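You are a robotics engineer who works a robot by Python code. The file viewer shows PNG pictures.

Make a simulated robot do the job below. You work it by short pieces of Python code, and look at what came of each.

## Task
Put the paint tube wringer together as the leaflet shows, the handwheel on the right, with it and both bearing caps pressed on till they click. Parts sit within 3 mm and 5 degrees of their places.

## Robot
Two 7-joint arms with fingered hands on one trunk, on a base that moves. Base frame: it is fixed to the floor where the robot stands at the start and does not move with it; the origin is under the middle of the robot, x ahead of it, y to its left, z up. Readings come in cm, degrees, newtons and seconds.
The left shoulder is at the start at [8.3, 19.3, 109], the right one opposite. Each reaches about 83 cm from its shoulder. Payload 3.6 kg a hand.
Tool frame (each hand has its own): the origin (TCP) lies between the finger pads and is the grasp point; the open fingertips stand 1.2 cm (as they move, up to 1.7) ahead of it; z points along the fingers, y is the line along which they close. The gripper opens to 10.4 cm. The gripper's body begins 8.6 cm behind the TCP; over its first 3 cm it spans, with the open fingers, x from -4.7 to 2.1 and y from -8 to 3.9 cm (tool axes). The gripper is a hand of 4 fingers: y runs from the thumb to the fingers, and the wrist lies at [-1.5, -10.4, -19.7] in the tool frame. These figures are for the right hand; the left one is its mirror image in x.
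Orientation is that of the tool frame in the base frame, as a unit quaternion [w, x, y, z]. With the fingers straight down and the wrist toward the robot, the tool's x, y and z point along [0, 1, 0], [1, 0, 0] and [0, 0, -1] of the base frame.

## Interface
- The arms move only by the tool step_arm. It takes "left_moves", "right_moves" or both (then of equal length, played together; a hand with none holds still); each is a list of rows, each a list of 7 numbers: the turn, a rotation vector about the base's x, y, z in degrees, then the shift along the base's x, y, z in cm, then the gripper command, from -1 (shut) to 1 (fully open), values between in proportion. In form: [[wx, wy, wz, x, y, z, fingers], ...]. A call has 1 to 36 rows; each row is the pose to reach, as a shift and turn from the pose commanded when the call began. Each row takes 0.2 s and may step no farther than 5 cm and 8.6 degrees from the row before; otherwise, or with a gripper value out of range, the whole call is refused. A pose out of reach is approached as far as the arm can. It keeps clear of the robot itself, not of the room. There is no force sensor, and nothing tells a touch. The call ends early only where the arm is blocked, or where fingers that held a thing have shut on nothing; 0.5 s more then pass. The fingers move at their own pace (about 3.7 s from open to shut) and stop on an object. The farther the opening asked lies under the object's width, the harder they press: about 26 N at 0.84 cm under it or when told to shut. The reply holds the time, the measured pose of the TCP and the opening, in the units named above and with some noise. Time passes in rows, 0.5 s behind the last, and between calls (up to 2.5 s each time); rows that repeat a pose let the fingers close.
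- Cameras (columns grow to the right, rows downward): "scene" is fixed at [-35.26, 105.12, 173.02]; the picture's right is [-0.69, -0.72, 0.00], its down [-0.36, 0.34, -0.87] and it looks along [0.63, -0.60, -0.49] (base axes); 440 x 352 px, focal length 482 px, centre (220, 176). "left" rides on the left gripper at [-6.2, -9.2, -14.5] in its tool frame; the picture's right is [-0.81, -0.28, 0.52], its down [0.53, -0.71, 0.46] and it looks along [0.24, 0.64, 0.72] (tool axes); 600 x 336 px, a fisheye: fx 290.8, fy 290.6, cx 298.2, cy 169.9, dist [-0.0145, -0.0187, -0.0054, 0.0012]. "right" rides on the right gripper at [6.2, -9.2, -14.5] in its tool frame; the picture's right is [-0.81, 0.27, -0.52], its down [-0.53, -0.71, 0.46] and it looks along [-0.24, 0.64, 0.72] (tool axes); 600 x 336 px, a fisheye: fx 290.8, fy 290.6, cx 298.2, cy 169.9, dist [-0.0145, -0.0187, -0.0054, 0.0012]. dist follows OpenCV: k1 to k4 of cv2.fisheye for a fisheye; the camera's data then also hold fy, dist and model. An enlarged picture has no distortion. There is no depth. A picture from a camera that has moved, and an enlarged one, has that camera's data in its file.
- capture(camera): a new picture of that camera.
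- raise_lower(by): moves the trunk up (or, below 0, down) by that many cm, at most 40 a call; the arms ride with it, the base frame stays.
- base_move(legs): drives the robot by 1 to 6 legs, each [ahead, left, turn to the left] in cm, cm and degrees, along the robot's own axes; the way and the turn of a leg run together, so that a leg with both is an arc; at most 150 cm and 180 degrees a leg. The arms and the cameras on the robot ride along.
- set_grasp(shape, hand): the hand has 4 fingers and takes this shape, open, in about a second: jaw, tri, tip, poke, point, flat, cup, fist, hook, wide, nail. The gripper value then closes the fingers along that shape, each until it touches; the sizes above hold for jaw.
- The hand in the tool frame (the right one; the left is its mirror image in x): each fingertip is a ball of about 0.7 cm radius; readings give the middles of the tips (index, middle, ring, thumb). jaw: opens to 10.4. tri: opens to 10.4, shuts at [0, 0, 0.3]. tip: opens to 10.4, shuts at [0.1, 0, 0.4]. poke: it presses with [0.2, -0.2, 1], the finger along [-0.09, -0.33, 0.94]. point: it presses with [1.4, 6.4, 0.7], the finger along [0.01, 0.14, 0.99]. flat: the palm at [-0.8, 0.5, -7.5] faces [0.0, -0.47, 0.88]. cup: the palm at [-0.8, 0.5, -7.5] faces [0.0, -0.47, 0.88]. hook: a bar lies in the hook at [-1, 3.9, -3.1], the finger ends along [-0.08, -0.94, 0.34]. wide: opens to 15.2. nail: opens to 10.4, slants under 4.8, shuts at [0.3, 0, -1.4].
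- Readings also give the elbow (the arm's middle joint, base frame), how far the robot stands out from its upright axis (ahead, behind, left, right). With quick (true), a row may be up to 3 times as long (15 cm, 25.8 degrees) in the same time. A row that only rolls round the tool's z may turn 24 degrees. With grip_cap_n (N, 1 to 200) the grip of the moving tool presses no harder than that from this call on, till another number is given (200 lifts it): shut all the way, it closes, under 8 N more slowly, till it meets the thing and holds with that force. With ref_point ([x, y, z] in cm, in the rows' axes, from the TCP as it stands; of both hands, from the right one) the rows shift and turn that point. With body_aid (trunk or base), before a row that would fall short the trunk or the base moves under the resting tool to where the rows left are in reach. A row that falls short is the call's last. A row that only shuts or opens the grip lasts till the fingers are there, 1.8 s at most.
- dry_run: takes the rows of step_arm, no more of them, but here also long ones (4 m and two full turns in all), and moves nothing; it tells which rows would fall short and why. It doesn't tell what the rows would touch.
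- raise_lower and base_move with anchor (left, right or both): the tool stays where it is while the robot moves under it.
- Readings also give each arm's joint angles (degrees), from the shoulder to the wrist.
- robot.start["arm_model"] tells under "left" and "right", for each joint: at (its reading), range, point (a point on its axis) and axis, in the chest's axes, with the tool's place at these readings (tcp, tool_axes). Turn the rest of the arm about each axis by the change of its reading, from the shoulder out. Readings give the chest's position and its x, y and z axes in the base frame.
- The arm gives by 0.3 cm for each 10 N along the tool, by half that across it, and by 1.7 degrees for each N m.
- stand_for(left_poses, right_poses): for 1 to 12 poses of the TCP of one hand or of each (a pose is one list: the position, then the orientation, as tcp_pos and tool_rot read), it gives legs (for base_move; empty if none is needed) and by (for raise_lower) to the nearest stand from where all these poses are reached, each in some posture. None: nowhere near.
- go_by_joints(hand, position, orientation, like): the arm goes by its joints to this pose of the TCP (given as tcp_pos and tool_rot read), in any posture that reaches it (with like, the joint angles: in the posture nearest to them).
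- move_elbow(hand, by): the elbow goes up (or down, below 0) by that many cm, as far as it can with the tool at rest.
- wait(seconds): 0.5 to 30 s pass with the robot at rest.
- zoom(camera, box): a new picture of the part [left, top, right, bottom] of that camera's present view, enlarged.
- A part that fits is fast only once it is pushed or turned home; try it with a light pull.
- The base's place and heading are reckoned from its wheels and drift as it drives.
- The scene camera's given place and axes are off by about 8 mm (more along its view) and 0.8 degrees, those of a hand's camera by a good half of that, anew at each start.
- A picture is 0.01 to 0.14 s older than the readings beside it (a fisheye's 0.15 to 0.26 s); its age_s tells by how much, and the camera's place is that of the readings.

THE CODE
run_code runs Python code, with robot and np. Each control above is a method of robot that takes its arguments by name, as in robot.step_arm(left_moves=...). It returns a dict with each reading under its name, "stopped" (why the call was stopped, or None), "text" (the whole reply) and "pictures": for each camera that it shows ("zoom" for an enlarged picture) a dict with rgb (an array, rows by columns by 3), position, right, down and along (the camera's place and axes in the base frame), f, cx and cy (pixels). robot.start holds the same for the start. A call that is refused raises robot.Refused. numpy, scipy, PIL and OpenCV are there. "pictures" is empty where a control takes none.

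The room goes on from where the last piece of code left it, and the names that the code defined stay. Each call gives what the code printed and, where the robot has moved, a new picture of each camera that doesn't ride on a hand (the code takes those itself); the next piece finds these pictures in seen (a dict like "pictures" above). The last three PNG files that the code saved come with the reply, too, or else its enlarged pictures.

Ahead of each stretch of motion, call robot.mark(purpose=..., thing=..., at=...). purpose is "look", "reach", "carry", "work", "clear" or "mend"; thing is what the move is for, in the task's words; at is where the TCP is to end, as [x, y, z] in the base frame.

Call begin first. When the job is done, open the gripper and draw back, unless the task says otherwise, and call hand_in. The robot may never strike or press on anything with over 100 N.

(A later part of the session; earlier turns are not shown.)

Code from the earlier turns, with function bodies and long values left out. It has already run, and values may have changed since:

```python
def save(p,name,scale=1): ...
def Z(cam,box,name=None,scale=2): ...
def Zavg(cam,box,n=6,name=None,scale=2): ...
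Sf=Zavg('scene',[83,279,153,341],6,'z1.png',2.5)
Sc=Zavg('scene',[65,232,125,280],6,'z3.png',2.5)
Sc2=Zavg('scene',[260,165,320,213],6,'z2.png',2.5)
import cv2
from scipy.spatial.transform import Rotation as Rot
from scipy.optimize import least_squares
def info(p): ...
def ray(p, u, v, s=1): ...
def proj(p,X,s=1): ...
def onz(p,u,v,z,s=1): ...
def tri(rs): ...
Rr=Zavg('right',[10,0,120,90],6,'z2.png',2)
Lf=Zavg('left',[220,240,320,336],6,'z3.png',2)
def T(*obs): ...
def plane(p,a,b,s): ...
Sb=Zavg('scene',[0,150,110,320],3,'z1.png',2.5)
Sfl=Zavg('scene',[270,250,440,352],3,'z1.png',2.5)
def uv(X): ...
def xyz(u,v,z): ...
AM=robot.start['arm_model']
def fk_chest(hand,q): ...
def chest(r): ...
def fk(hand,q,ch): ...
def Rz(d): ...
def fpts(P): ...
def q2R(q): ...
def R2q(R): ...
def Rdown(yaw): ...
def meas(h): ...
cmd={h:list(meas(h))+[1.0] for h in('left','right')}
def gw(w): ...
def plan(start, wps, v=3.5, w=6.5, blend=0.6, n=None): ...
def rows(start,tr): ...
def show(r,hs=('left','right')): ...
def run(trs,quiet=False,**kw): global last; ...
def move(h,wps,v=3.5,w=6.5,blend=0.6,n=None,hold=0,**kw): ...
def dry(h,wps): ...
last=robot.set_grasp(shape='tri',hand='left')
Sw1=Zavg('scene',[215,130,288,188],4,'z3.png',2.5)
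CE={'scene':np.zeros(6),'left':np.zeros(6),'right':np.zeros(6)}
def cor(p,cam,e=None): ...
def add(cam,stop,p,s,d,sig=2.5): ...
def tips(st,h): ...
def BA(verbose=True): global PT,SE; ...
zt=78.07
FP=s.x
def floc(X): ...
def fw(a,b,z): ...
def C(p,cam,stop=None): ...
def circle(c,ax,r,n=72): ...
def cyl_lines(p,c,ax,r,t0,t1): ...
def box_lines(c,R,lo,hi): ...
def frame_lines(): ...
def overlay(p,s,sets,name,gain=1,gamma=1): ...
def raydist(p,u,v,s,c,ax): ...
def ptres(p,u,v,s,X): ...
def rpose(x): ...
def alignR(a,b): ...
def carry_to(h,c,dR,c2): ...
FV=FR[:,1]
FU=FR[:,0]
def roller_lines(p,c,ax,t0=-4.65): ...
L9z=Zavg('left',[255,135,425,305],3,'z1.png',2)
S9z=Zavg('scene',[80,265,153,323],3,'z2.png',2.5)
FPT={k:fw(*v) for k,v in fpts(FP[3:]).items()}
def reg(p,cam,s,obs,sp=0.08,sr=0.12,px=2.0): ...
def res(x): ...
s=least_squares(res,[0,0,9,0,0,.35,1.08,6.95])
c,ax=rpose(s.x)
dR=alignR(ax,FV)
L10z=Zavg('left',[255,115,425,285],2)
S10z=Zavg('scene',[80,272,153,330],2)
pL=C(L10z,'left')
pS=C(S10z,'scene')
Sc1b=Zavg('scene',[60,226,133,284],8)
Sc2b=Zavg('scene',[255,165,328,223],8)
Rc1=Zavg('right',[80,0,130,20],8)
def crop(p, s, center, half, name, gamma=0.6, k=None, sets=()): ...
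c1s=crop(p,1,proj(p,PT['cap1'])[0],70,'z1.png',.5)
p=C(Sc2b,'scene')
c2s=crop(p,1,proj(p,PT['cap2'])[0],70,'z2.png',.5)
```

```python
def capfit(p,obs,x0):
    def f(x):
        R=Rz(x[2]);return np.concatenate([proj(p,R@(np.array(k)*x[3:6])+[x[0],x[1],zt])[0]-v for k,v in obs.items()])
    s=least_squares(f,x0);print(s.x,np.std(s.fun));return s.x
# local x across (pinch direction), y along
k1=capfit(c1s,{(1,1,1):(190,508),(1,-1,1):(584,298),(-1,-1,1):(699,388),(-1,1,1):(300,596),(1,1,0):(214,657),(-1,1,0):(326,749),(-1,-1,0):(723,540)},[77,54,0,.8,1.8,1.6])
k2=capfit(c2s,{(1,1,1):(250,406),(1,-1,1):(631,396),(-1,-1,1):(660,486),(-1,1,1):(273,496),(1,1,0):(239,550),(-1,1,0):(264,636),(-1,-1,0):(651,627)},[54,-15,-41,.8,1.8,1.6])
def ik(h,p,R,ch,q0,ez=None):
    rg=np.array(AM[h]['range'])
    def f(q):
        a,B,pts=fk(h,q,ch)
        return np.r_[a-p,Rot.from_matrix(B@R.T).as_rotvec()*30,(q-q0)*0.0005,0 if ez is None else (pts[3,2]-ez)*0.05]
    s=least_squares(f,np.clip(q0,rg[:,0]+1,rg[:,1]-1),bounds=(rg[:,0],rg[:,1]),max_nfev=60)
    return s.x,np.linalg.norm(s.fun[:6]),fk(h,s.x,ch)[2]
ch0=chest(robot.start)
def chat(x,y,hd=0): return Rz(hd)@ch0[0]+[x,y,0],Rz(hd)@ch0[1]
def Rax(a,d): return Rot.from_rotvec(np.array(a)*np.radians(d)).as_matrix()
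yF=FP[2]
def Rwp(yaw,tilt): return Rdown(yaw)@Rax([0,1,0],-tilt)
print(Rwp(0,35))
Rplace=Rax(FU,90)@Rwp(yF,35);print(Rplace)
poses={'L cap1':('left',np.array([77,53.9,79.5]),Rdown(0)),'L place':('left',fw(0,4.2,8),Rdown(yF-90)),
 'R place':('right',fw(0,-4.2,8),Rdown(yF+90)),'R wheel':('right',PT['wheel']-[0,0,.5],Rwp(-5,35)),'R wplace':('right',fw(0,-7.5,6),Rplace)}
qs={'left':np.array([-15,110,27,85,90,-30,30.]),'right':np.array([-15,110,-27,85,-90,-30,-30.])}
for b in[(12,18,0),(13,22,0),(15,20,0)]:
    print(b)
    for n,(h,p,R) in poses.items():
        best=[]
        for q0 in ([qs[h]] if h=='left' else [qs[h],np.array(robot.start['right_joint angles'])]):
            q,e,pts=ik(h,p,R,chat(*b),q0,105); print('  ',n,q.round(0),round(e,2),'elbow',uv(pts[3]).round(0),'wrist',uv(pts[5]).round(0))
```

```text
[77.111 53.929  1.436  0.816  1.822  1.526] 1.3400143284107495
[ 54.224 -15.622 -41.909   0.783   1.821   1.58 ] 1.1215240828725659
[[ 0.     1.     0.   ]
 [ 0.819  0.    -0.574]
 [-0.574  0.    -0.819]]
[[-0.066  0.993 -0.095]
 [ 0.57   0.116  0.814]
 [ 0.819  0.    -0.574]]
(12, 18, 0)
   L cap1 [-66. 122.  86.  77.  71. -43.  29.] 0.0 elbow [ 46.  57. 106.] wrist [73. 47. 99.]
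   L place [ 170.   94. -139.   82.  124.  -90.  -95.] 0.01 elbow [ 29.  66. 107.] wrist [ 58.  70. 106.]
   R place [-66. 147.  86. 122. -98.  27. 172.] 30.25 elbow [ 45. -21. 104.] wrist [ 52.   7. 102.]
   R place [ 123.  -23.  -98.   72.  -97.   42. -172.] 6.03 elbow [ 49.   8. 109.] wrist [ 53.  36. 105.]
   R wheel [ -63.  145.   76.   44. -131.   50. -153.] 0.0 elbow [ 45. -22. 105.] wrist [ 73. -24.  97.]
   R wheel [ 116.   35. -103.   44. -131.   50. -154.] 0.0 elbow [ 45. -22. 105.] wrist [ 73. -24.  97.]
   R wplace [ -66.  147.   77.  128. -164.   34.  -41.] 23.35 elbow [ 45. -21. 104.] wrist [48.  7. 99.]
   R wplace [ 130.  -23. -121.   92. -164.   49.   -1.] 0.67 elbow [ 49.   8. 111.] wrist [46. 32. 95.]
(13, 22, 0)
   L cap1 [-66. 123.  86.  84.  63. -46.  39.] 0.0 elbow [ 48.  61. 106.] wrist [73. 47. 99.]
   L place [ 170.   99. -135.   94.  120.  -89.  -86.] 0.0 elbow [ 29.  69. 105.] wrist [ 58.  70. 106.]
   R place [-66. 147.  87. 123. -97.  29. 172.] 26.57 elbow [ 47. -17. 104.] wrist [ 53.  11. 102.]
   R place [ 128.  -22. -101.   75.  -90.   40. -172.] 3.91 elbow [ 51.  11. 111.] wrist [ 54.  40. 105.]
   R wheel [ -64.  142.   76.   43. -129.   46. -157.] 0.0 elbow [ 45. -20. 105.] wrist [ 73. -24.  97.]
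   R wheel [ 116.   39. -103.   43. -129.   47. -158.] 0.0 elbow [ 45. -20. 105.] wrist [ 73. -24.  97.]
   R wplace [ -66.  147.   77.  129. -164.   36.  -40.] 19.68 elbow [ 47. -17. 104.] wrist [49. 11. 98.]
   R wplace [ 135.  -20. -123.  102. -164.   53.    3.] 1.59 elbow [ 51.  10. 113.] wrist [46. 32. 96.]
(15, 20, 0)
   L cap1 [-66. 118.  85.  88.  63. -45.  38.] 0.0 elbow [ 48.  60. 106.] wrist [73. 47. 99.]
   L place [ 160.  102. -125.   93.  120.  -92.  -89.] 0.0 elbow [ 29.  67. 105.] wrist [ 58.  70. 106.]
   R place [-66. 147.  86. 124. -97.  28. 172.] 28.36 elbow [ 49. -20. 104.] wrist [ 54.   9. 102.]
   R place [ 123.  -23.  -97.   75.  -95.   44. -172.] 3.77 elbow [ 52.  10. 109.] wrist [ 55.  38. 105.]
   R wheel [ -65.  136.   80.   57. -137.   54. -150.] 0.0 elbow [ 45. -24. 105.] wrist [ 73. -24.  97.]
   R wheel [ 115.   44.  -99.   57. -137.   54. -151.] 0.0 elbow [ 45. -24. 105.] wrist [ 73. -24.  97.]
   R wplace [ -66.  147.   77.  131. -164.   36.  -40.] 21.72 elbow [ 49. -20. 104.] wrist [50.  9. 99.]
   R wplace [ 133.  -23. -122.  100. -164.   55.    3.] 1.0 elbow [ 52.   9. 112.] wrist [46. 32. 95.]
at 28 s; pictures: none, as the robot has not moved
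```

```python
def dryq(h,wps):
    tr=[];c=cmd[h]
    for p,R,g in wps:
        c=(c[0] if p is None else np.array(p,float),c[1] if R is None else R,c[2] if g is None else g);tr.append(c)
    return robot.dry_run(**{h+'_moves':rows(cmd[h],tr)})['text'].split(h+' fingertips')[0].strip()
def rel(b,p,R): return (Rz(-b[2])@(np.array(p)-[b[0],b[1],0]),Rz(-b[2])@R,None)
c2=np.array([54.23,-15.6,79.5]);c1=np.array([77.05,53.93,79.5]);wh=PT['wheel']-[0,0,.5]
for b in[(15,26,0),(17,29,0),(18,32,0),(16,26,7),(15,28,7)]:
  for phi in(0,25,45):
    Rp=Rax(FV,phi)@Rplace
    seq=[(c2+[0,0,5],Rdown(-42),None),(c2,None,None),(c2+[0,0,12],None,None),
      rel(b,fw(0,-30,16),Rdown(50)),rel(b,fw(0,-4.2,12),Rdown(yF+90)),rel(b,fw(0,-4.2,7),Rdown(yF+90)),rel(b,fw(0,-4.2,12),Rdown(yF+90)),
      rel(b,xyz(62,0,88),Rdown(30)),rel(b,wh+[-5,4,4],Rwp(-10,35)),rel(b,wh,Rwp(-10,35)),rel(b,wh+[-8,8,5],Rwp(-10,35)),rel(b,xyz(60,10,92),Rdown(5)),rel(b,fw(0,-12,10),Rp),rel(b,fw(0,-6.5,6),Rp)]
    print(b,phi,dryq('right',seq)[:420])
```

```text
(15, 26, 0) 0 right hand would fall short: row 5, 6, 7, 13, 14 (row 5: joint 7 at its end (1 is at the shoulder); short by 2.4 cm and 5.0 degrees; another posture of the arm reaches the last pose; with body_aid the robot looks for a place from which the rows are in reach)
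(15, 26, 0) 25 right hand would fall short: row 5, 6, 7 (row 5: joint 7 at its end (1 is at the shoulder); short by 2.4 cm and 5.0 degrees; another posture of the arm reaches the last pose; with body_aid the robot looks for a place from which the rows are in reach)
(15, 26, 0) 45 right hand would fall short: row 5, 6, 7 (row 5: joint 7 at its end (1 is at the shoulder); short by 2.4 cm and 5.0 degrees; another posture of the arm reaches the last pose; with body_aid the robot looks for a place from which the rows are in reach)
(17, 29, 0) 0 right hand would fall short: row 6, 12, 13, 14 (row 6: joint 7 at its end (1 is at the shoulder); short by 3.9 cm and 1.0 degrees; another posture of the arm reaches the last pose; with body_aid the robot looks for a place from which the rows are in reach)
(17, 29, 0) 25 right hand would fall short: row 6, 12 (row 6: joint 7 at its end (1 is at the shoulder); short by 3.9 cm and 1.0 degrees; another posture of the arm reaches the last pose; with body_aid the robot looks for a place from which the rows are in reach)
(17, 29, 0) 45 right hand would fall short: row 6, 12 (row 6: joint 7 at its end (1 is at the shoulder); short by 3.9 cm and 1.0 degrees; another posture of the arm reaches the last pose; with body_aid the robot looks for a place from which the rows are in reach)
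(18, 32, 0) 0 right hand would fall short: row 12, 13, 14 (row 12: joint 4 at its end (1 is at the shoulder); short by 4.6 cm and 4.0 degrees; another posture of the arm reaches the last pose; with body_aid the robot looks for a place from which the rows are in reach)
(18, 32, 0) 25 right hand would fall short: row 12, 13 (row 12: joint 4 at its end (1 is at the shoulder); short by 4.6 cm and 4.0 degrees; another posture of the arm reaches the last pose; with body_aid the robot looks for a place from which the rows are in reach)
(18, 32, 0) 45 right hand would fall short: row 12, 13 (row 12: joint 4 at its end (1 is at the shoulder); short by 4.6 cm and 4.0 degrees; another posture of the arm reaches the last pose; with body_aid the robot looks for a place from which the rows are in reach)
(16, 26, 7) 0 right hand would fall short: row 12, 13, 14 (row 12: joint 4 at its end (1 is at the shoulder); short by 4.1 cm and 4.0 degrees; another posture of the arm reaches the last pose; with body_aid the robot looks for a place from which the rows are in reach)
(16, 26, 7) 25 right hand would fall short: row 12, 13 (row 12: joint 4 at its end (1 is at the shoulder); short by 4.1 cm and 4.0 degrees; another posture of the arm reaches the last pose; with body_aid the robot looks for a place from which the rows are in reach)
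(16, 26, 7) 45 right hand would fall short: row 12 (row 12: joint 4 at its end (1 is at the shoulder); short by 4.1 cm and 4.0 degrees; another posture of the arm reaches the last pose; with body_aid the robot looks for a place from which the rows are in reach)
(15, 28, 7) 0 right hand would fall short: row 6, 12, 13, 14 (row 6: joint 7 at its end (1 is at the shoulder); short by 5.0 cm and 1.0 degrees; another posture of the arm reaches the last pose; with body_aid the robot looks for a place from which the rows are in reach)
(15, 28, 7) 25 right hand would fall short: row 6, 12 (row 6: joint 7 at its end (1 is at the shoulder); short by 5.0 cm and 1.0 degrees; another posture of the arm reaches the last pose; with body_aid the robot looks for a place from which the rows are in reach)
(15, 28, 7) 45 right hand would fall short: row 6, 12 (row 6: joint 7 at its end (1 is at the shoulder); short by 5.0 cm and 1.0 degrees; another posture of the arm reaches the last pose; with body_aid the robot looks for a place from which the rows are in reach)
at 28 s; pictures: scene
```

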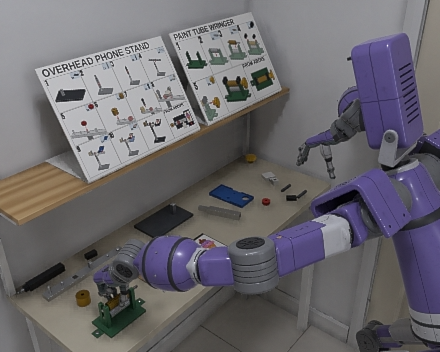

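```python
Rplace=Rax(FU,90)@Rwp(yF,38)
import re
for b in[(12,24,7),(12,24,14),(14,22,14),(14,26,12),(12,28,10),(14,20,20),(12,20,20),(15,24,18)]:
  for phi in(10,25):
    Rp=Rax(FV,phi)@Rplace
    seq=[(c2+[0,0,5],Rdown(-42),None),(c2,None,None),(c2+[0,0,12],None,None),
      rel(b,fw(3,-25,14),Rdown(60)),rel(b,fw(0,-4.2,12),Rdown(yF+94)),rel(b,fw(0,-4.2,6.5),Rdown(yF+94)),rel(b,fw(0,-4.2,12),Rdown(yF+90)),
      rel(b,xyz(64,0,88),Rdown(30)),rel(b,wh+[-4,4,4],Rwp(0,38)),rel(b,wh,Rwp(0,38)),rel(b,wh+[-8,8,5],Rwp(0,38)),rel(b,xyz(66,10,90),Rdown(5)),rel(b,fw(0,-12,9),Rp),rel(b,fw(0,-10,6),Rp),rel(b,fw(0,-6.5,6),Rp)]
    print(b,phi,dryq('right',seq)[:140])
  seq=[(cmd['left'][0]+[0,0,6],None,None),rel(b,c1+[-3,0,4],Rdown(1)),rel(b,c1,Rdown(1)),rel(b,c1+[-5,0,6],Rdown(1)),rel(b,fw(0,4.2,11),Rdown(yF-93)),rel(b,fw(0,4.2,6.5),Rdown(yF-93))]
  print('   L',dryq('left',seq)[:140])
```

```text
(12, 24, 7) 10 right hand would fall short: row 5, 6, 7, 8 (row 5: joint 7 at its end (1 is at the shoulder); short by 5.4 cm and 10.0 degrees; another pos
(12, 24, 7) 25 right hand would fall short: row 5, 6, 7, 8 (row 5: joint 7 at its end (1 is at the shoulder); short by 5.4 cm and 10.0 degrees; another pos
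   L every row is in reach
(12, 24, 14) 10 right hand would fall short: row 5, 6, 7 (row 5: joint 7 at its end (1 is at the shoulder); short by 3.6 cm and 7.0 degrees; another posture
(12, 24, 14) 25 right hand would fall short: row 5, 6, 7 (row 5: joint 7 at its end (1 is at the shoulder); short by 3.6 cm and 7.0 degrees; another posture
   L left hand would fall short: row 3 (row 3: joint 1, 2 at its end (1 is at the shoulder); short by 2.1 cm and 0.0 degrees; another posture of 
(14, 22, 14) 10 right hand would fall short: row 5, 6, 7 (row 5: joint 7 at its end (1 is at the shoulder); short by 2.2 cm and 5.0 degrees; another posture
(14, 22, 14) 25 right hand would fall short: row 5, 6, 7 (row 5: joint 7 at its end (1 is at the shoulder); short by 2.2 cm and 5.0 degrees; another posture
   L every row is in reach
(14, 26, 12) 10 right hand would fall short: row 5, 6, 7 (row 5: joint 7 at its end (1 is at the shoulder); short by 2.3 cm and 5.0 degrees; another posture
(14, 26, 12) 25 right hand would fall short: row 5, 6, 7 (row 5: joint 7 at its end (1 is at the shoulder); short by 2.3 cm and 5.0 degrees; another posture
   L every row is in reach
(12, 28, 10) 10 right hand would fall short: row 5, 6, 7 (row 5: joint 7 at its end (1 is at the shoulder); short by 4.1 cm and 8.0 degrees; another posture
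(12, 28, 10) 25 right hand would fall short: row 5, 6, 7 (row 5: joint 7 at its end (1 is at the shoulder); short by 4.1 cm and 8.0 degrees; another posture
   L every row is in reach
(14, 20, 20) 10 right hand would fall short: row 5, 6, 7 (row 5: joint 7 at its end (1 is at the shoulder); short by 1.1 cm and 3.0 degrees; another posture
(14, 20, 20) 25 right hand would fall short: row 5, 6, 7 (row 5: joint 7 at its end (1 is at the shoulder); short by 1.1 cm and 3.0 degrees; another posture
   L left hand would fall short: row 3, 4 (row 3: joint 2 at its end (1 is at the shoulder); short by 5.0 cm and 0.0 degrees; another posture of 
(12, 20, 20) 10 right hand would fall short: row 5, 6, 7 (row 5: joint 7 at its end (1 is at the shoulder); short by 3.0 cm and 6.0 degrees; another posture
(12, 20, 20) 25 right hand would fall short: row 5, 6, 7 (row 5: joint 7 at its end (1 is at the shoulder); short by 3.0 cm and 6.0 degrees; another posture
   L left hand would fall short: row 2, 3, 4 (row 2: joint 1, 2 at its end (1 is at the shoulder); short by 2.5 cm and 1.0 degrees; another postu
(15, 24, 18) 10 right hand would fall short: row 6 (row 6: joint 7 at its end (1 is at the shoulder); short by 5.6 cm and 1.0 degrees; another posture of th
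(15, 24, 18) 25 right hand would fall short: row 6 (row 6: joint 7 at its end (1 is at the shoulder); short by 5.6 cm and 1.0 degrees; another posture of th
   L left hand would fall short: row 3 (row 3: joint 1, 2 at its end (1 is at the shoulder); short by 3.1 cm and 0.0 degrees; another posture of
at 28 s; pictures: scene
```

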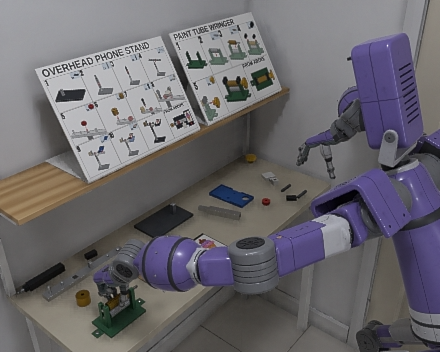

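```python
Rp=Rax(FV,22)@Rplace
poses={'L cap1':('left',c1,Rdown(1.4),[-55,125,75,75,75,-40,30],109),'L place':('left',fw(0,4.2,8),Rdown(yF-90),[-10,100,35,82,124,-90,-95],110),
 'R cap2':('right',c2,Rdown(-42),[130,80,-90,110,85,-55,50],110),
 'R place':('right',fw(0,-4.2,8),Rdown(yF+90),[125,-18,-100,60,90,-50,-20],108),'R wheel':('right',wh,Rwp(0,38),[116,45,-103,44,50,-50,27],106),'R wplace':('right',fw(0,-9,6),Rp,[130,0,-110,105,30,-50,150],108)}
for b in[(12,24,7),(13,26,3),(14,27,0),(13,28,4),(14,24,4)]:
    print(b)
    for n,(h,p,R,q0,ez) in poses.items():
        q,e,pts=ik(h,p,R,chat(*b),np.array(q0,float),ez); print('  ',n,q.round(0),round(e,2),'elbow',uv(pts[3]).round(0),'wrist',uv(pts[5]).round(0))
```

```text
(12, 24, 7)
   L cap1 [-54. 140.  66.  76.  70. -39.  45.] 0.0 elbow [ 49.  60. 109.] wrist [73. 47. 99.]
   L place [-35.  98.  60.  94. 130. -77. -87.] 0.0 elbow [ 29.  72. 110.] wrist [ 58.  70. 106.]
   R cap2 [101. 101. -93. 133.  36. -70.  98.] 0.0 elbow [ 20. -28. 110.] wrist [ 44. -15.  99.]
   R place [122. -12. -94.  74.  93. -49.  -5.] 0.0 elbow [ 53.  13. 108.] wrist [ 58.  41. 106.]
   R wheel [ 118.   51. -109.   48.   51.  -41.   21.] 0.0 elbow [ 45. -19. 106.] wrist [ 72. -24.  97.]
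   R wplace [ 123.    5. -110.  108.   36.  -44.  158.] 0.0 elbow [ 54.   3. 108.] wrist [51. 30. 98.]
(13, 26, 3)
   L cap1 [-54. 133.  67.  85.  63. -42.  53.] 0.0 elbow [ 50.  62. 109.] wrist [73. 47. 99.]
   L place [-66.  88.  93. 101. 126. -77. -83.] 0.0 elbow [ 29.  74. 109.] wrist [ 58.  70. 106.]
   R cap2 [ 94.  98. -85. 131.  37. -68.  95.] 0.0 elbow [ 20. -27. 110.] wrist [ 44. -15.  99.]
   R place [122. -13. -94.  77.  92. -49.  -5.] 0.0 elbow [ 53.  13. 108.] wrist [ 58.  41. 106.]
   R wheel [ 119.   46. -113.   43.   56.  -37.   18.] 0.0 elbow [ 45. -17. 106.] wrist [ 72. -24.  97.]
   R wplace [ 123.    4. -110.  110.   36.  -44.  158.] 0.0 elbow [ 54.   3. 108.] wrist [51. 30. 98.]
(14, 27, 0)
   L cap1 [-54. 127.  68.  91.  59. -45.  58.] 0.0 elbow [ 51.  64. 109.] wrist [73. 47. 99.]
   L place [-66.  82.  92. 106. 126. -76. -83.] 0.0 elbow [ 30.  75. 109.] wrist [ 58.  70. 106.]
   R cap2 [ 85.  96. -75. 130.  37. -67.  94.] 0.0 elbow [ 19. -26. 110.] wrist [ 44. -15.  99.]
   R place [122. -15. -95.  78.  92. -49.  -4.] 0.0 elbow [ 53.  13. 108.] wrist [ 58.  41. 106.]
   R wheel [ 119.   42. -114.   42.   58.  -36.   17.] 0.0 elbow [ 45. -17. 106.] wrist [ 72. -24.  97.]
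   R wplace [ 123.    2. -111.  111.   35.  -44.  158.] 0.0 elbow [ 54.   3. 108.] wrist [51. 30. 98.]
(13, 28, 4)
   L cap1 [-54. 137.  68.  85.  62. -44.  56.] 0.0 elbow [ 51.  63. 109.] wrist [73. 47. 99.]
   L place [ 25.  93.  -0. 105. 127. -73. -81.] 0.0 elbow [ 30.  76. 110.] wrist [ 58.  70. 106.]
   R cap2 [103. 102. -94. 129.  38. -65.  91.] 0.0 elbow [ 19. -24. 110.] wrist [ 44. -15.  99.]
   R place [122.  -8. -94.  83.  90. -49.  -2.] 0.0 elbow [ 54.  12. 108.] wrist [ 58.  41. 106.]
   R wheel [ 119.   46. -116.   39.   63.  -34.   14.] 0.0 elbow [ 46. -15. 106.] wrist [ 72. -24.  97.]
   R wplace [ 123.    9. -111.  114.   34.  -45.  159.] 0.0 elbow [ 55.   3. 108.] wrist [51. 30. 98.]
(14, 24, 4)
   L cap1 [-54. 131.  67.  86.  64. -42.  51.] 0.0 elbow [ 50.  62. 109.] wrist [73. 47. 99.]
   L place [-66.  88.  93.  99. 127. -79. -86.] 0.0 elbow [ 29.  72. 109.] wrist [ 58.  70. 106.]
   R cap2 [ 97.  99. -89. 135.  35. -71.  99.] 0.0 elbow [ 21. -29. 110.] wrist [ 44. -15.  99.]
   R place [122. -16. -95.  74.  92. -49.  -3.] 0.0 elbow [ 54.  12. 108.] wrist [ 58.  41. 106.]
   R wheel [ 118.   51. -107.   55.   46.  -44.   24.] 0.0 elbow [ 45. -21. 106.] wrist [ 72. -24.  97.]
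   R wplace [ 123.    1. -110.  108.   35.  -46.  160.] 0.0 elbow [ 55.   3. 108.] wrist [51. 30. 98.]
at 28 s; pictures: none, as the robot has not moved
```

```python
p1=cmd['left'][0]
robot.mark(purpose='clear',thing='brass roller',at=[float(a) for a in p1+[0,0,4.5]])
tr=[(p1+[0,0,-0.04],cmd['left'][1],gw(3.4))]
tr+=plan(tr[0],[(p1+[0,0,4.5],None,None)],v=2.5)
run({'left':tr})
robot.mark(purpose='reach',thing='bearing cap',at=[77.05,53.93,79.5])
p2=cmd['left'][0]
move('left',[(p2+[1.5,-0.5,0.8],None,None),(xyz(67,45.5,87),Rdown(1.4),gw(3.2))],v=3.2,blend=0.4)
S11z=Zavg('scene',[80,272,153,330],3,'z1.png',2.5)
stA=last
LA=Zavg('left',[200,40,440,280],2,'z2.png',2)
last=robot.base_move(legs=[[13.5,27.5,0]],anchor='left'); print(last['text'])
LB=Zavg('left',[200,40,440,280],2,'z3.png',2)
```

```text
t 30.7 stopped: None chest [6.61, -0.0, 110.08] base [-0.18, -0.15, 0.1]
left tcp [49.69 61.68 88.63] uv [56.547 55.461 88.63 ] err [-0.054 -0.023 -0.041] rerr [ 0.169 -0.201  0.248] w 3.34
  q [-1.1, 95.2, 26.6, 69.4, 106.3, -47.9, -15.1] elbow uv [ 18.666  48.413 110.82 ] tips [[-0.88, 2.6, 0.46], [0.81, 2.38, 0.37], [2.5, -0.72, -5.61], [0.17, -2.58, 0.28]]
t 32.7 stopped: None chest [6.61, -0.01, 110.08] base [-0.18, -0.15, 0.1]
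left tcp [61.11 52.92 86.84] uv [66.867 45.429 86.84 ] err [-0.124 -0.086 -0.16 ] rerr [-0.164  0.16   0.221] w 3.17
  q [-29.8, 119.1, 35.2, 59.4, 129.0, -35.7, -17.6] elbow uv [ 29.356  42.646 114.34 ] tips [[-1.0, 2.47, 0.45], [0.98, 2.34, 0.4], [2.5, -0.72, -5.61], [-0.02, -2.43, 0.33]]
clock: 39.3
left_tcp_pos: [61.22, 52.57, 86.97]
left_tool_rot: [0.0, 0.7, 0.714, -0.002]
left_gripper_width: 3.17
left_shape: tri
left_fingertips: [[-1.0, 2.47, 0.45], [0.98, 2.34, 0.4], [2.5, -0.72, -5.61], [-0.02, -2.43, 0.33]]
left_joint angles: [-1.1, 124.2, 16.8, 131.6, 51.8, -42.9, 87.1]
left_elbow: [34.28, 71.84, 122.31]
right_tcp_pos: [48.94, 26.1, 103.99]
right_tool_rot: [0.0, 0.708, 0.707, 0.001]
right_gripper_width: 10.39
right_shape: jaw
right_fingertips: [[0.65, 5.8, 0.35], [-1.11, 5.91, 0.44], [-2.76, 5.8, -0.02], [-0.01, -5.91, 0.19]]
right_joint angles: [137.9, 21.4, -66.3, 136.2, -94.3, 115.2, -70.5]
right_elbow: [50.42, -1.11, 117.5]
trunk travel left (down, up): [-32.0, 21.6]
robot x, y, heading: [13.81, 27.07, -0.2]
stands out: [53.8, 28.0, 52.4, 35.5]
chest position: [20.05, 27.12, 110.08]
chest axes: [[0.8366, -0.0012, -0.5478], [0.0015, 1.0, 0.0001], [0.5478, -0.0009, 0.8366]]
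at 39 s; pictures: scene, z1.png, z2.png, z3.png
```

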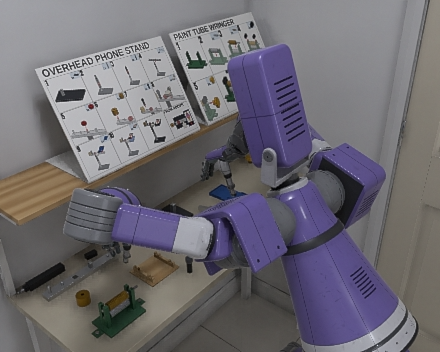

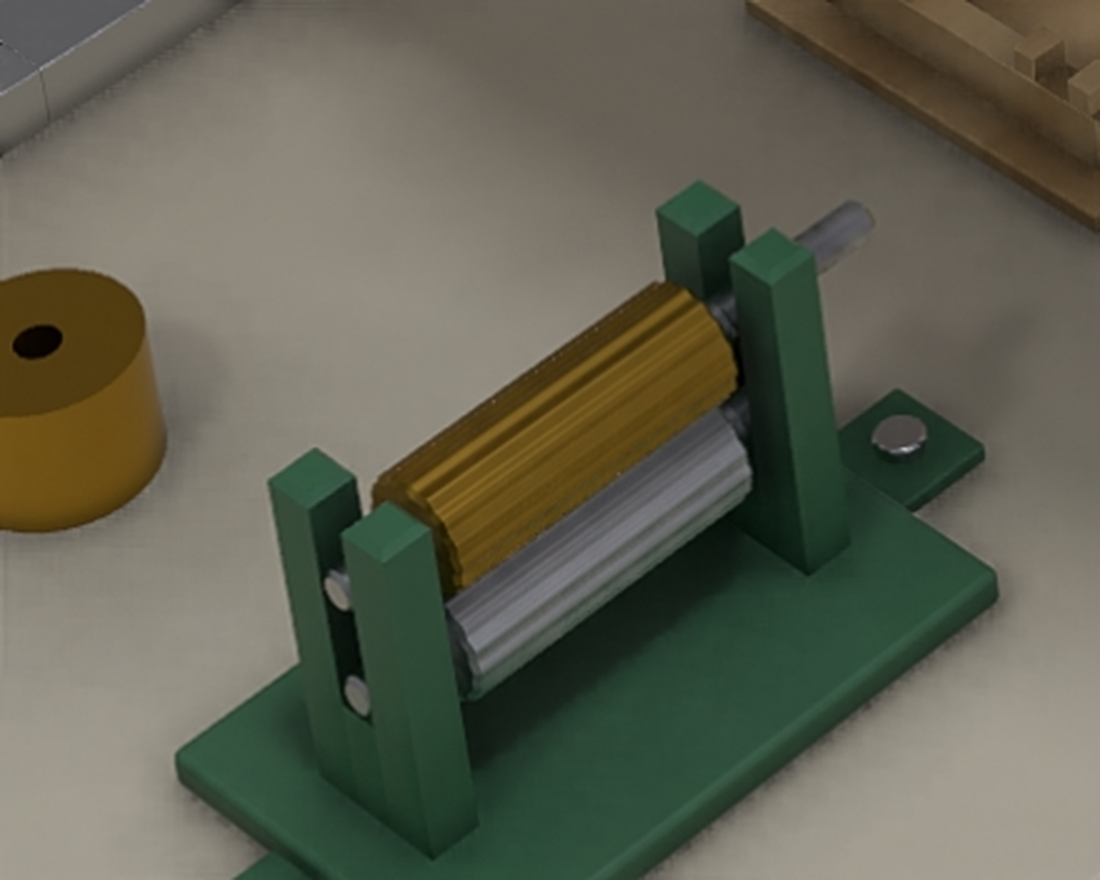

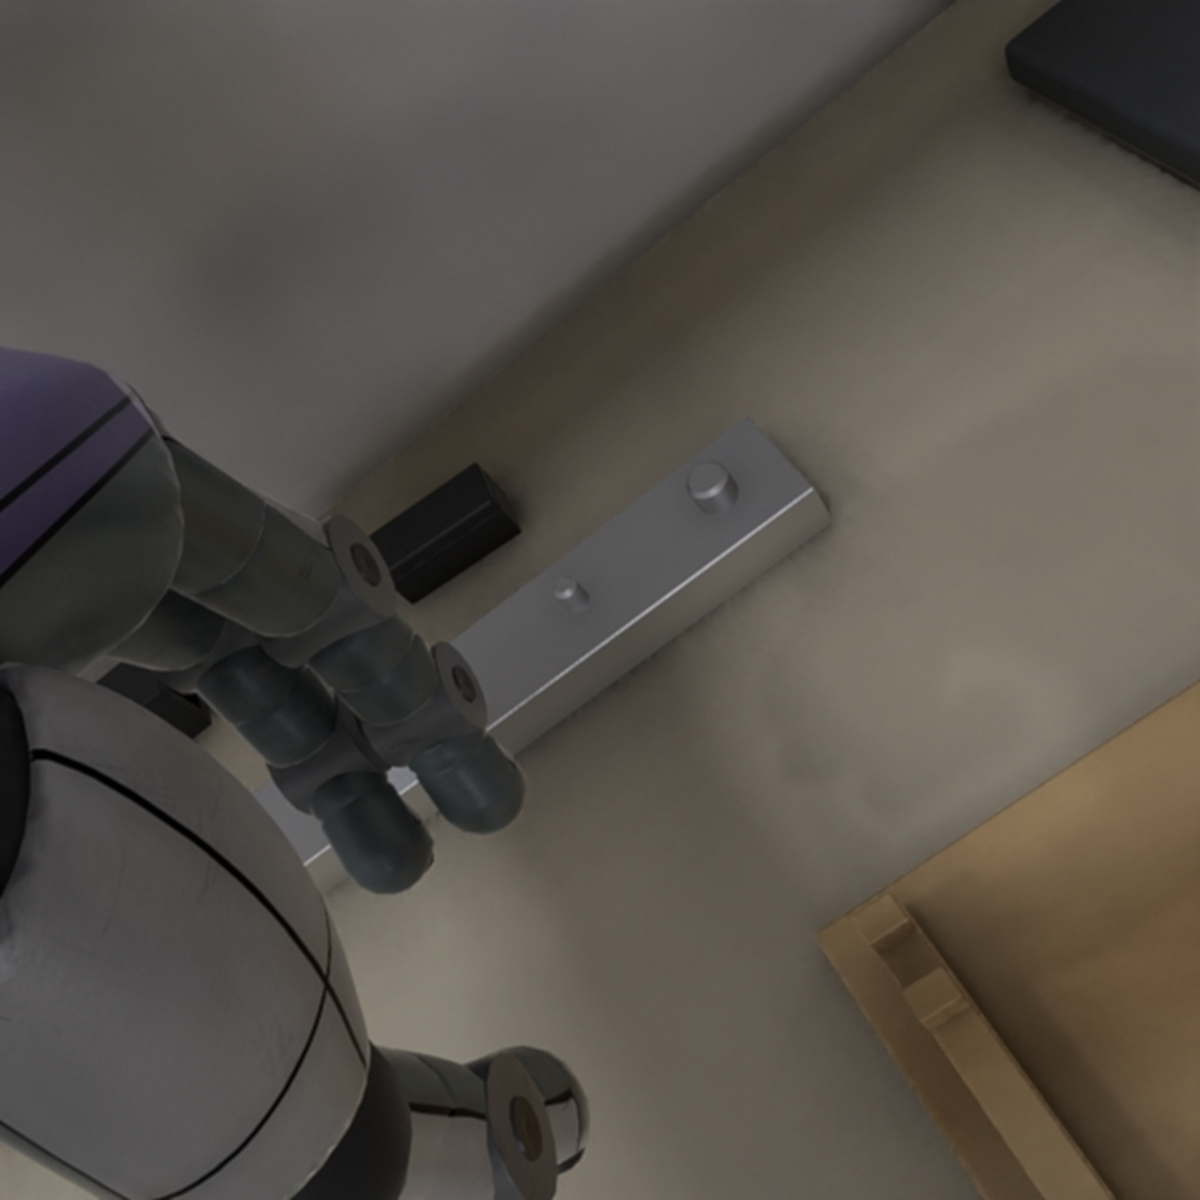

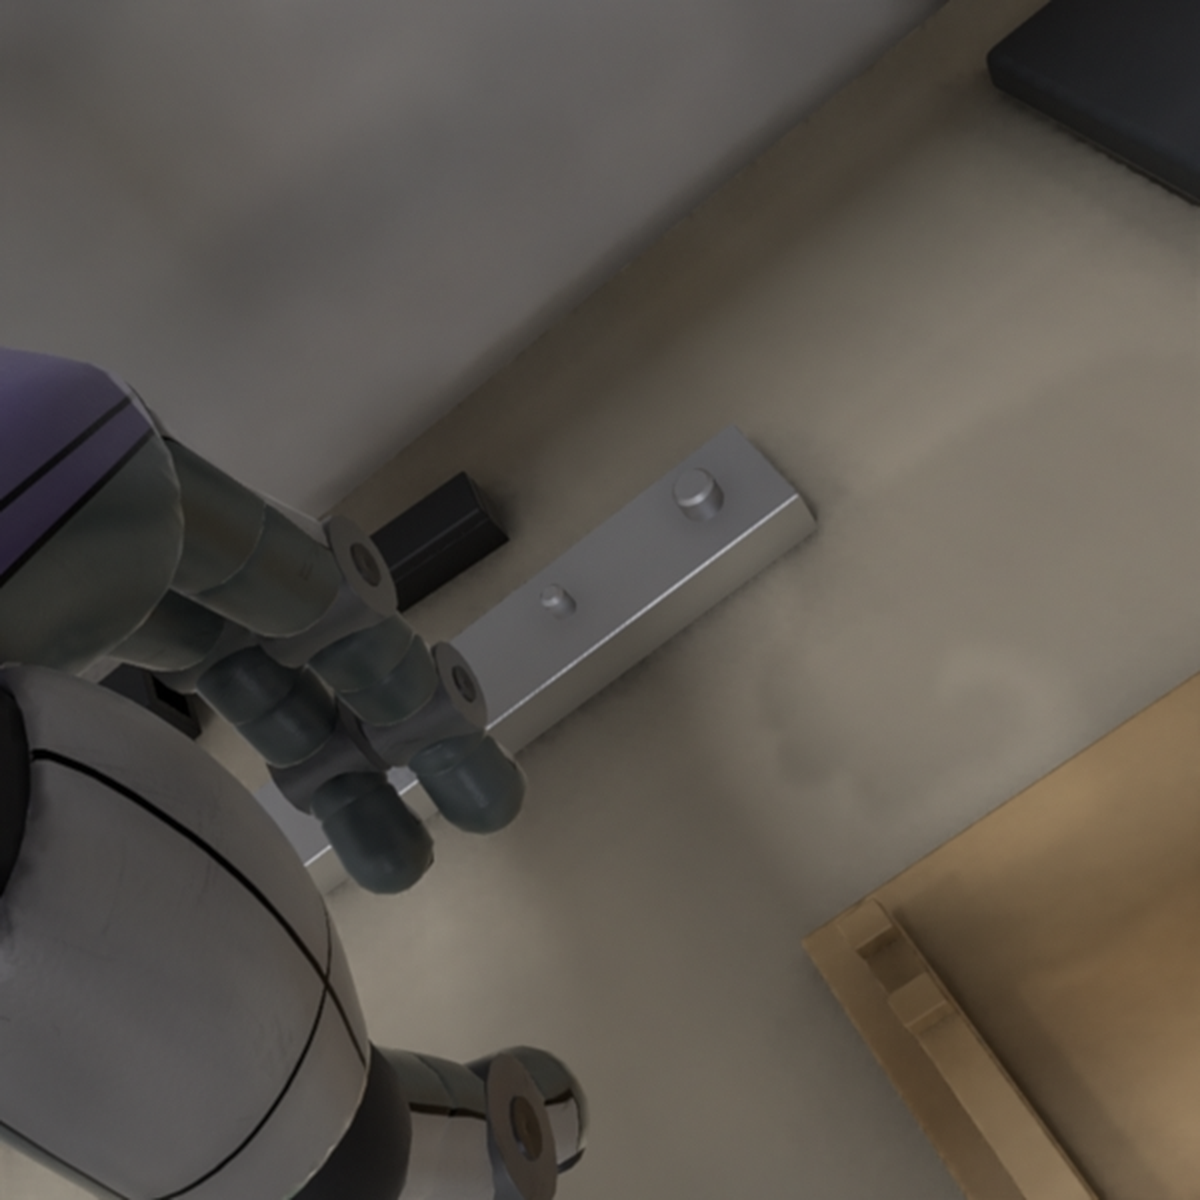

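```python
for h in cmd: cmd[h]=list(meas(h))+[cmd[h][2]]
for p,o in((LA,[(818,936),(812,487),(521,531),(477,462)]),(LB,[(802,943),(798,493),(510,539),(464,471)])):
    q=C(p,'left');print([onz(q,u,v,z,2) for (u,v),z in zip(o,[78.46,79.38,zt,79.62])])
print(PT['tBL'],PT['boomFR'])
RB=robot.capture(camera='right')['pictures']['right'];save(RB,'r.png',2);print(proj(C(RB,'right'),[fw(0,4.2,8),fw(0,-4.2,8),fw(0,0,0)]))
RBz=Zavg('right',[10,20,80,100],3,'z1.png',2)
last=robot.move_elbow(hand='left',by=-18);show(last,['left']);print(last['text'][:300])
def clear_shelf(h,r=None):
    r=r or last
    _,_,pts=fk(h,r[h+'_joint angles'],chest(r));w,e=uv(pts[5]),uv(pts[3]);o=[]
    for t,rad in((0,5),(.2,5.5),(.35,6),(.5,5.8),(.7,5),(1,6.5)):
        x=w+(e-w)*t;o.append(np.hypot(max(68-x[0],0),max(110.3-x[2],0))-rad)
    return np.round(o,1)
print(clear_shelf('left'))
dry('left',[(c1+[-6,0,5],None,None),(c1+[0,0,2.5],None,None),(c1,None,None)]);
```

```text
[array([62.552, 49.74 , 78.46 ]), array([71.223, 45.391, 79.38 ]), array([76.329, 52.152, 78.07 ]), array([77.845, 52.141, 79.62 ])]
[array([62.696, 49.813, 78.46 ]), array([71.443, 45.357, 79.38 ]), array([76.545, 52.176, 78.07 ]), array([78.104, 52.218, 79.62 ])]
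[62.529 49.743 78.458] [71.184 45.375 79.376]
[[ -4.024  98.269]
 [ 23.31  120.934]
 [ 19.289 140.712]]
t 41.6 stopped: None chest [20.04, 27.18, 110.22] base [13.82, 27.08, -0.2]
left tcp [61.23 52.56 86.98] uv [66.944 45.057 86.98 ] err [ 0.01 -0.01  0.01] rerr [ 0.002 -0.162  0.   ] w 3.17
  q [-66.4, 104.1, 95.0, 131.5, 53.0, -69.3, 63.3] elbow uv [ 40.693  71.611 107.71 ] tips [[-1.0, 2.47, 0.45], [0.98, 2.34, 0.4], [2.5, -0.72, -5.61], [-0.02, -2.43, 0.33]]
clock: 41.6
left_tcp_pos: [61.23, 52.56, 86.98]
left_tool_rot: [0.001, 0.7, 0.714, -0.001]
left_gripper_width: 3.17
left_shape: tri
left_fingertips: [[-1.0, 2.47, 0.45], [0.98, 2.34, 0.4], [2.5, -0.72, -5.61], [-0.02, -2.43, 0.33]]
left_joint angles: [-66.4, 104.1, 95.0, 131.5, 53.0, -69.3, 63.3]
le
[ 6.9  9.4 11.2 13.7 17.7 20.9]
every row is in reach
left fingertips at the last pose, as now bent (base frame): [[79.5, 53.1, 79.0], [79.3, 54.9, 79.0], [76.3, 56.4, 85.0], [74.6, 53.9, 79.1]]
at 42 s; pictures: scene, r.png, z1.png
```

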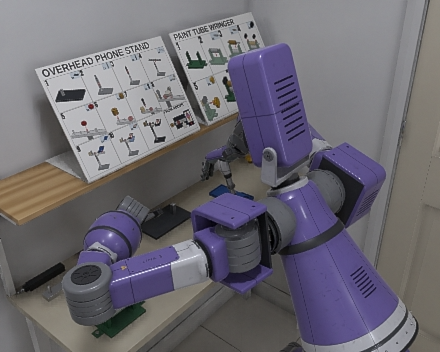

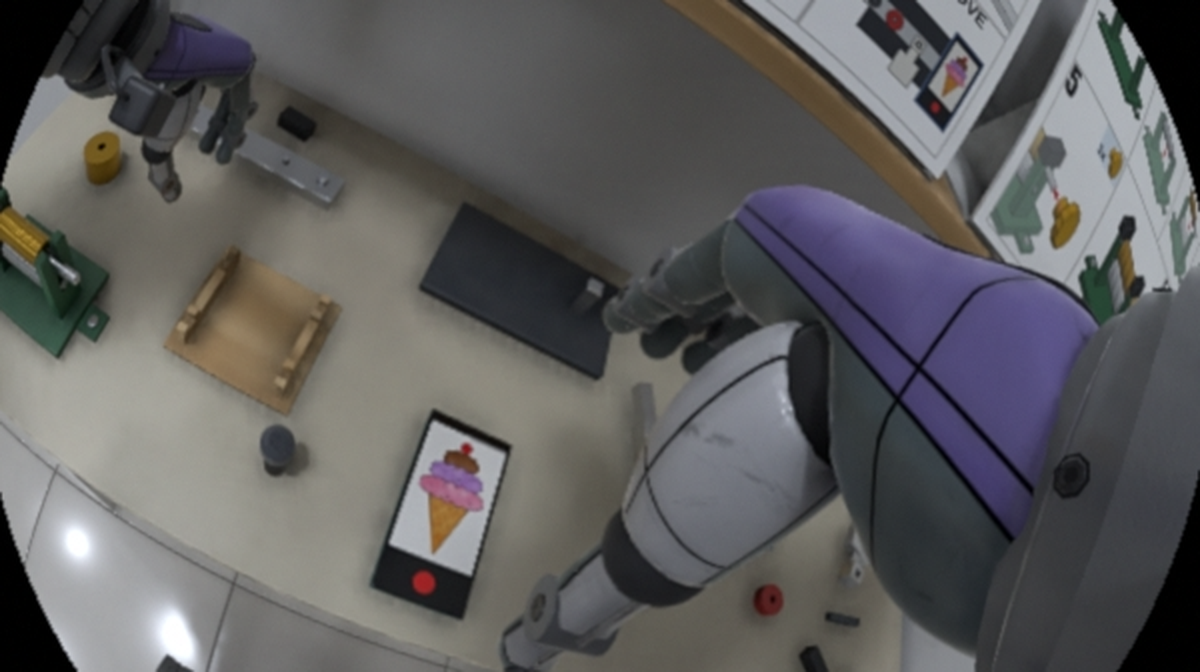

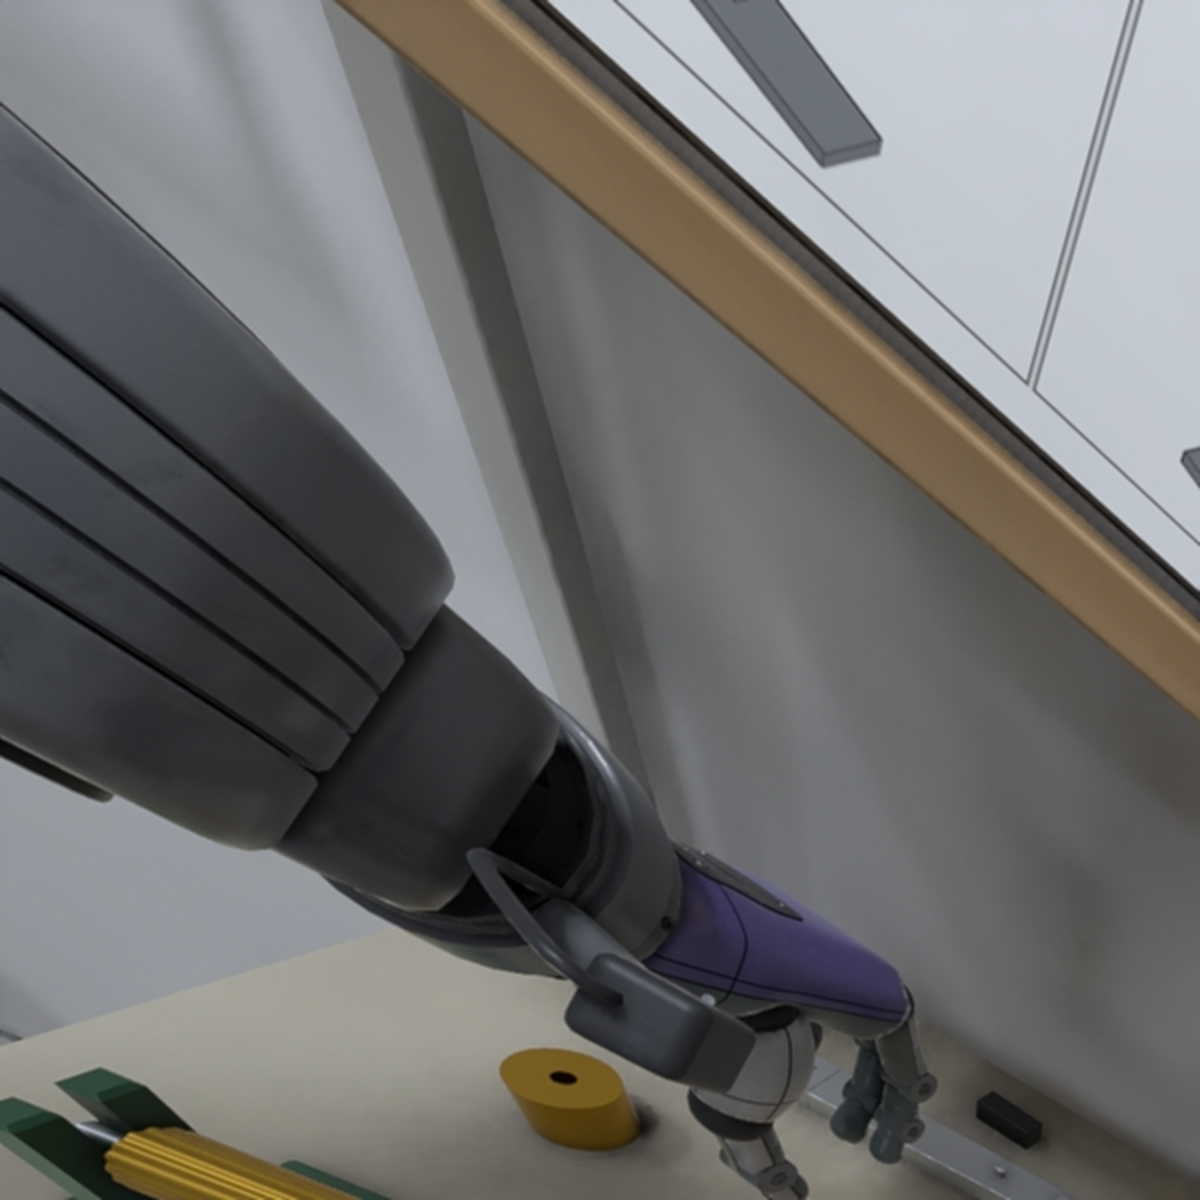

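```python
DR=np.array([0.2,0.04,0])
c1=np.array([77.06,53.96,79.6])+DR
move('left',[(xyz(75,44.9,83.0),Rdown(1.2),None)],v=3)
print(clear_shelf('left'))
if last['left_elbow'][2]<111.5:
    move('left',[(c1+[-0.5,0,2.0],None,None)],v=2.5)
    print(clear_shelf('left'))
L12=Zavg('left',[255,165,375,285],4)
R12=Zavg('right',[115,25,185,95],4)
def cap_lines(c,R): return box_lines(c,R,(-.8,-1.82,-1.55),(.8,1.82,0))
overlay(C(L12,'left'),2,[(cap_lines(c1,Rz(1.2)),'red')],'z1.png',gamma=.6)
overlay(C(R12,'right'),2,[(cap_lines(c1,Rz(1.2)),'red')],'z2.png',gamma=.6)
```

```text
t 43.3 stopped: None chest [20.11, 27.22, 109.64] base [13.82, 27.08, -0.2]
left tcp [69.13 53.32 82.94] uv [74.879 44.89  82.94 ] err [-0.119 -0.024 -0.06 ] rerr [-0.164  0.16  -0.065] w 3.17
  q [-50.5, 115.4, 71.1, 112.2, 54.1, -55.2, 62.9] elbow uv [ 46.225  68.303 109.73 ] tips [[-1.0, 2.47, 0.45], [0.98, 2.34, 0.4], [2.5, -0.72, -5.61], [-0.02, -2.43, 0.33]]
[ 3.4  4.   5.2  7.5 11.6 15.5]
t 44.8 stopped: None chest [20.17, 27.13, 109.97] base [13.81, 27.08, -0.2]
left tcp [76.78 54.07 81.51] uv [82.564 44.743 81.51 ] err [ 0.02  0.07 -0.09] rerr [-0.164  0.16  -0.065] w 3.17
  q [-48.8, 127.7, 64.1, 91.3, 62.8, -44.5, 56.3] elbow uv [ 50.683  64.084 110.66 ] tips [[-1.0, 2.47, 0.45], [0.98, 2.34, 0.4], [2.5, -0.72, -5.61], [-0.02, -2.43, 0.33]]
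[ 4.2  1.8  0.7  2.   6.  10.7]
at 45 s; pictures: scene, z1.png, z2.png
```

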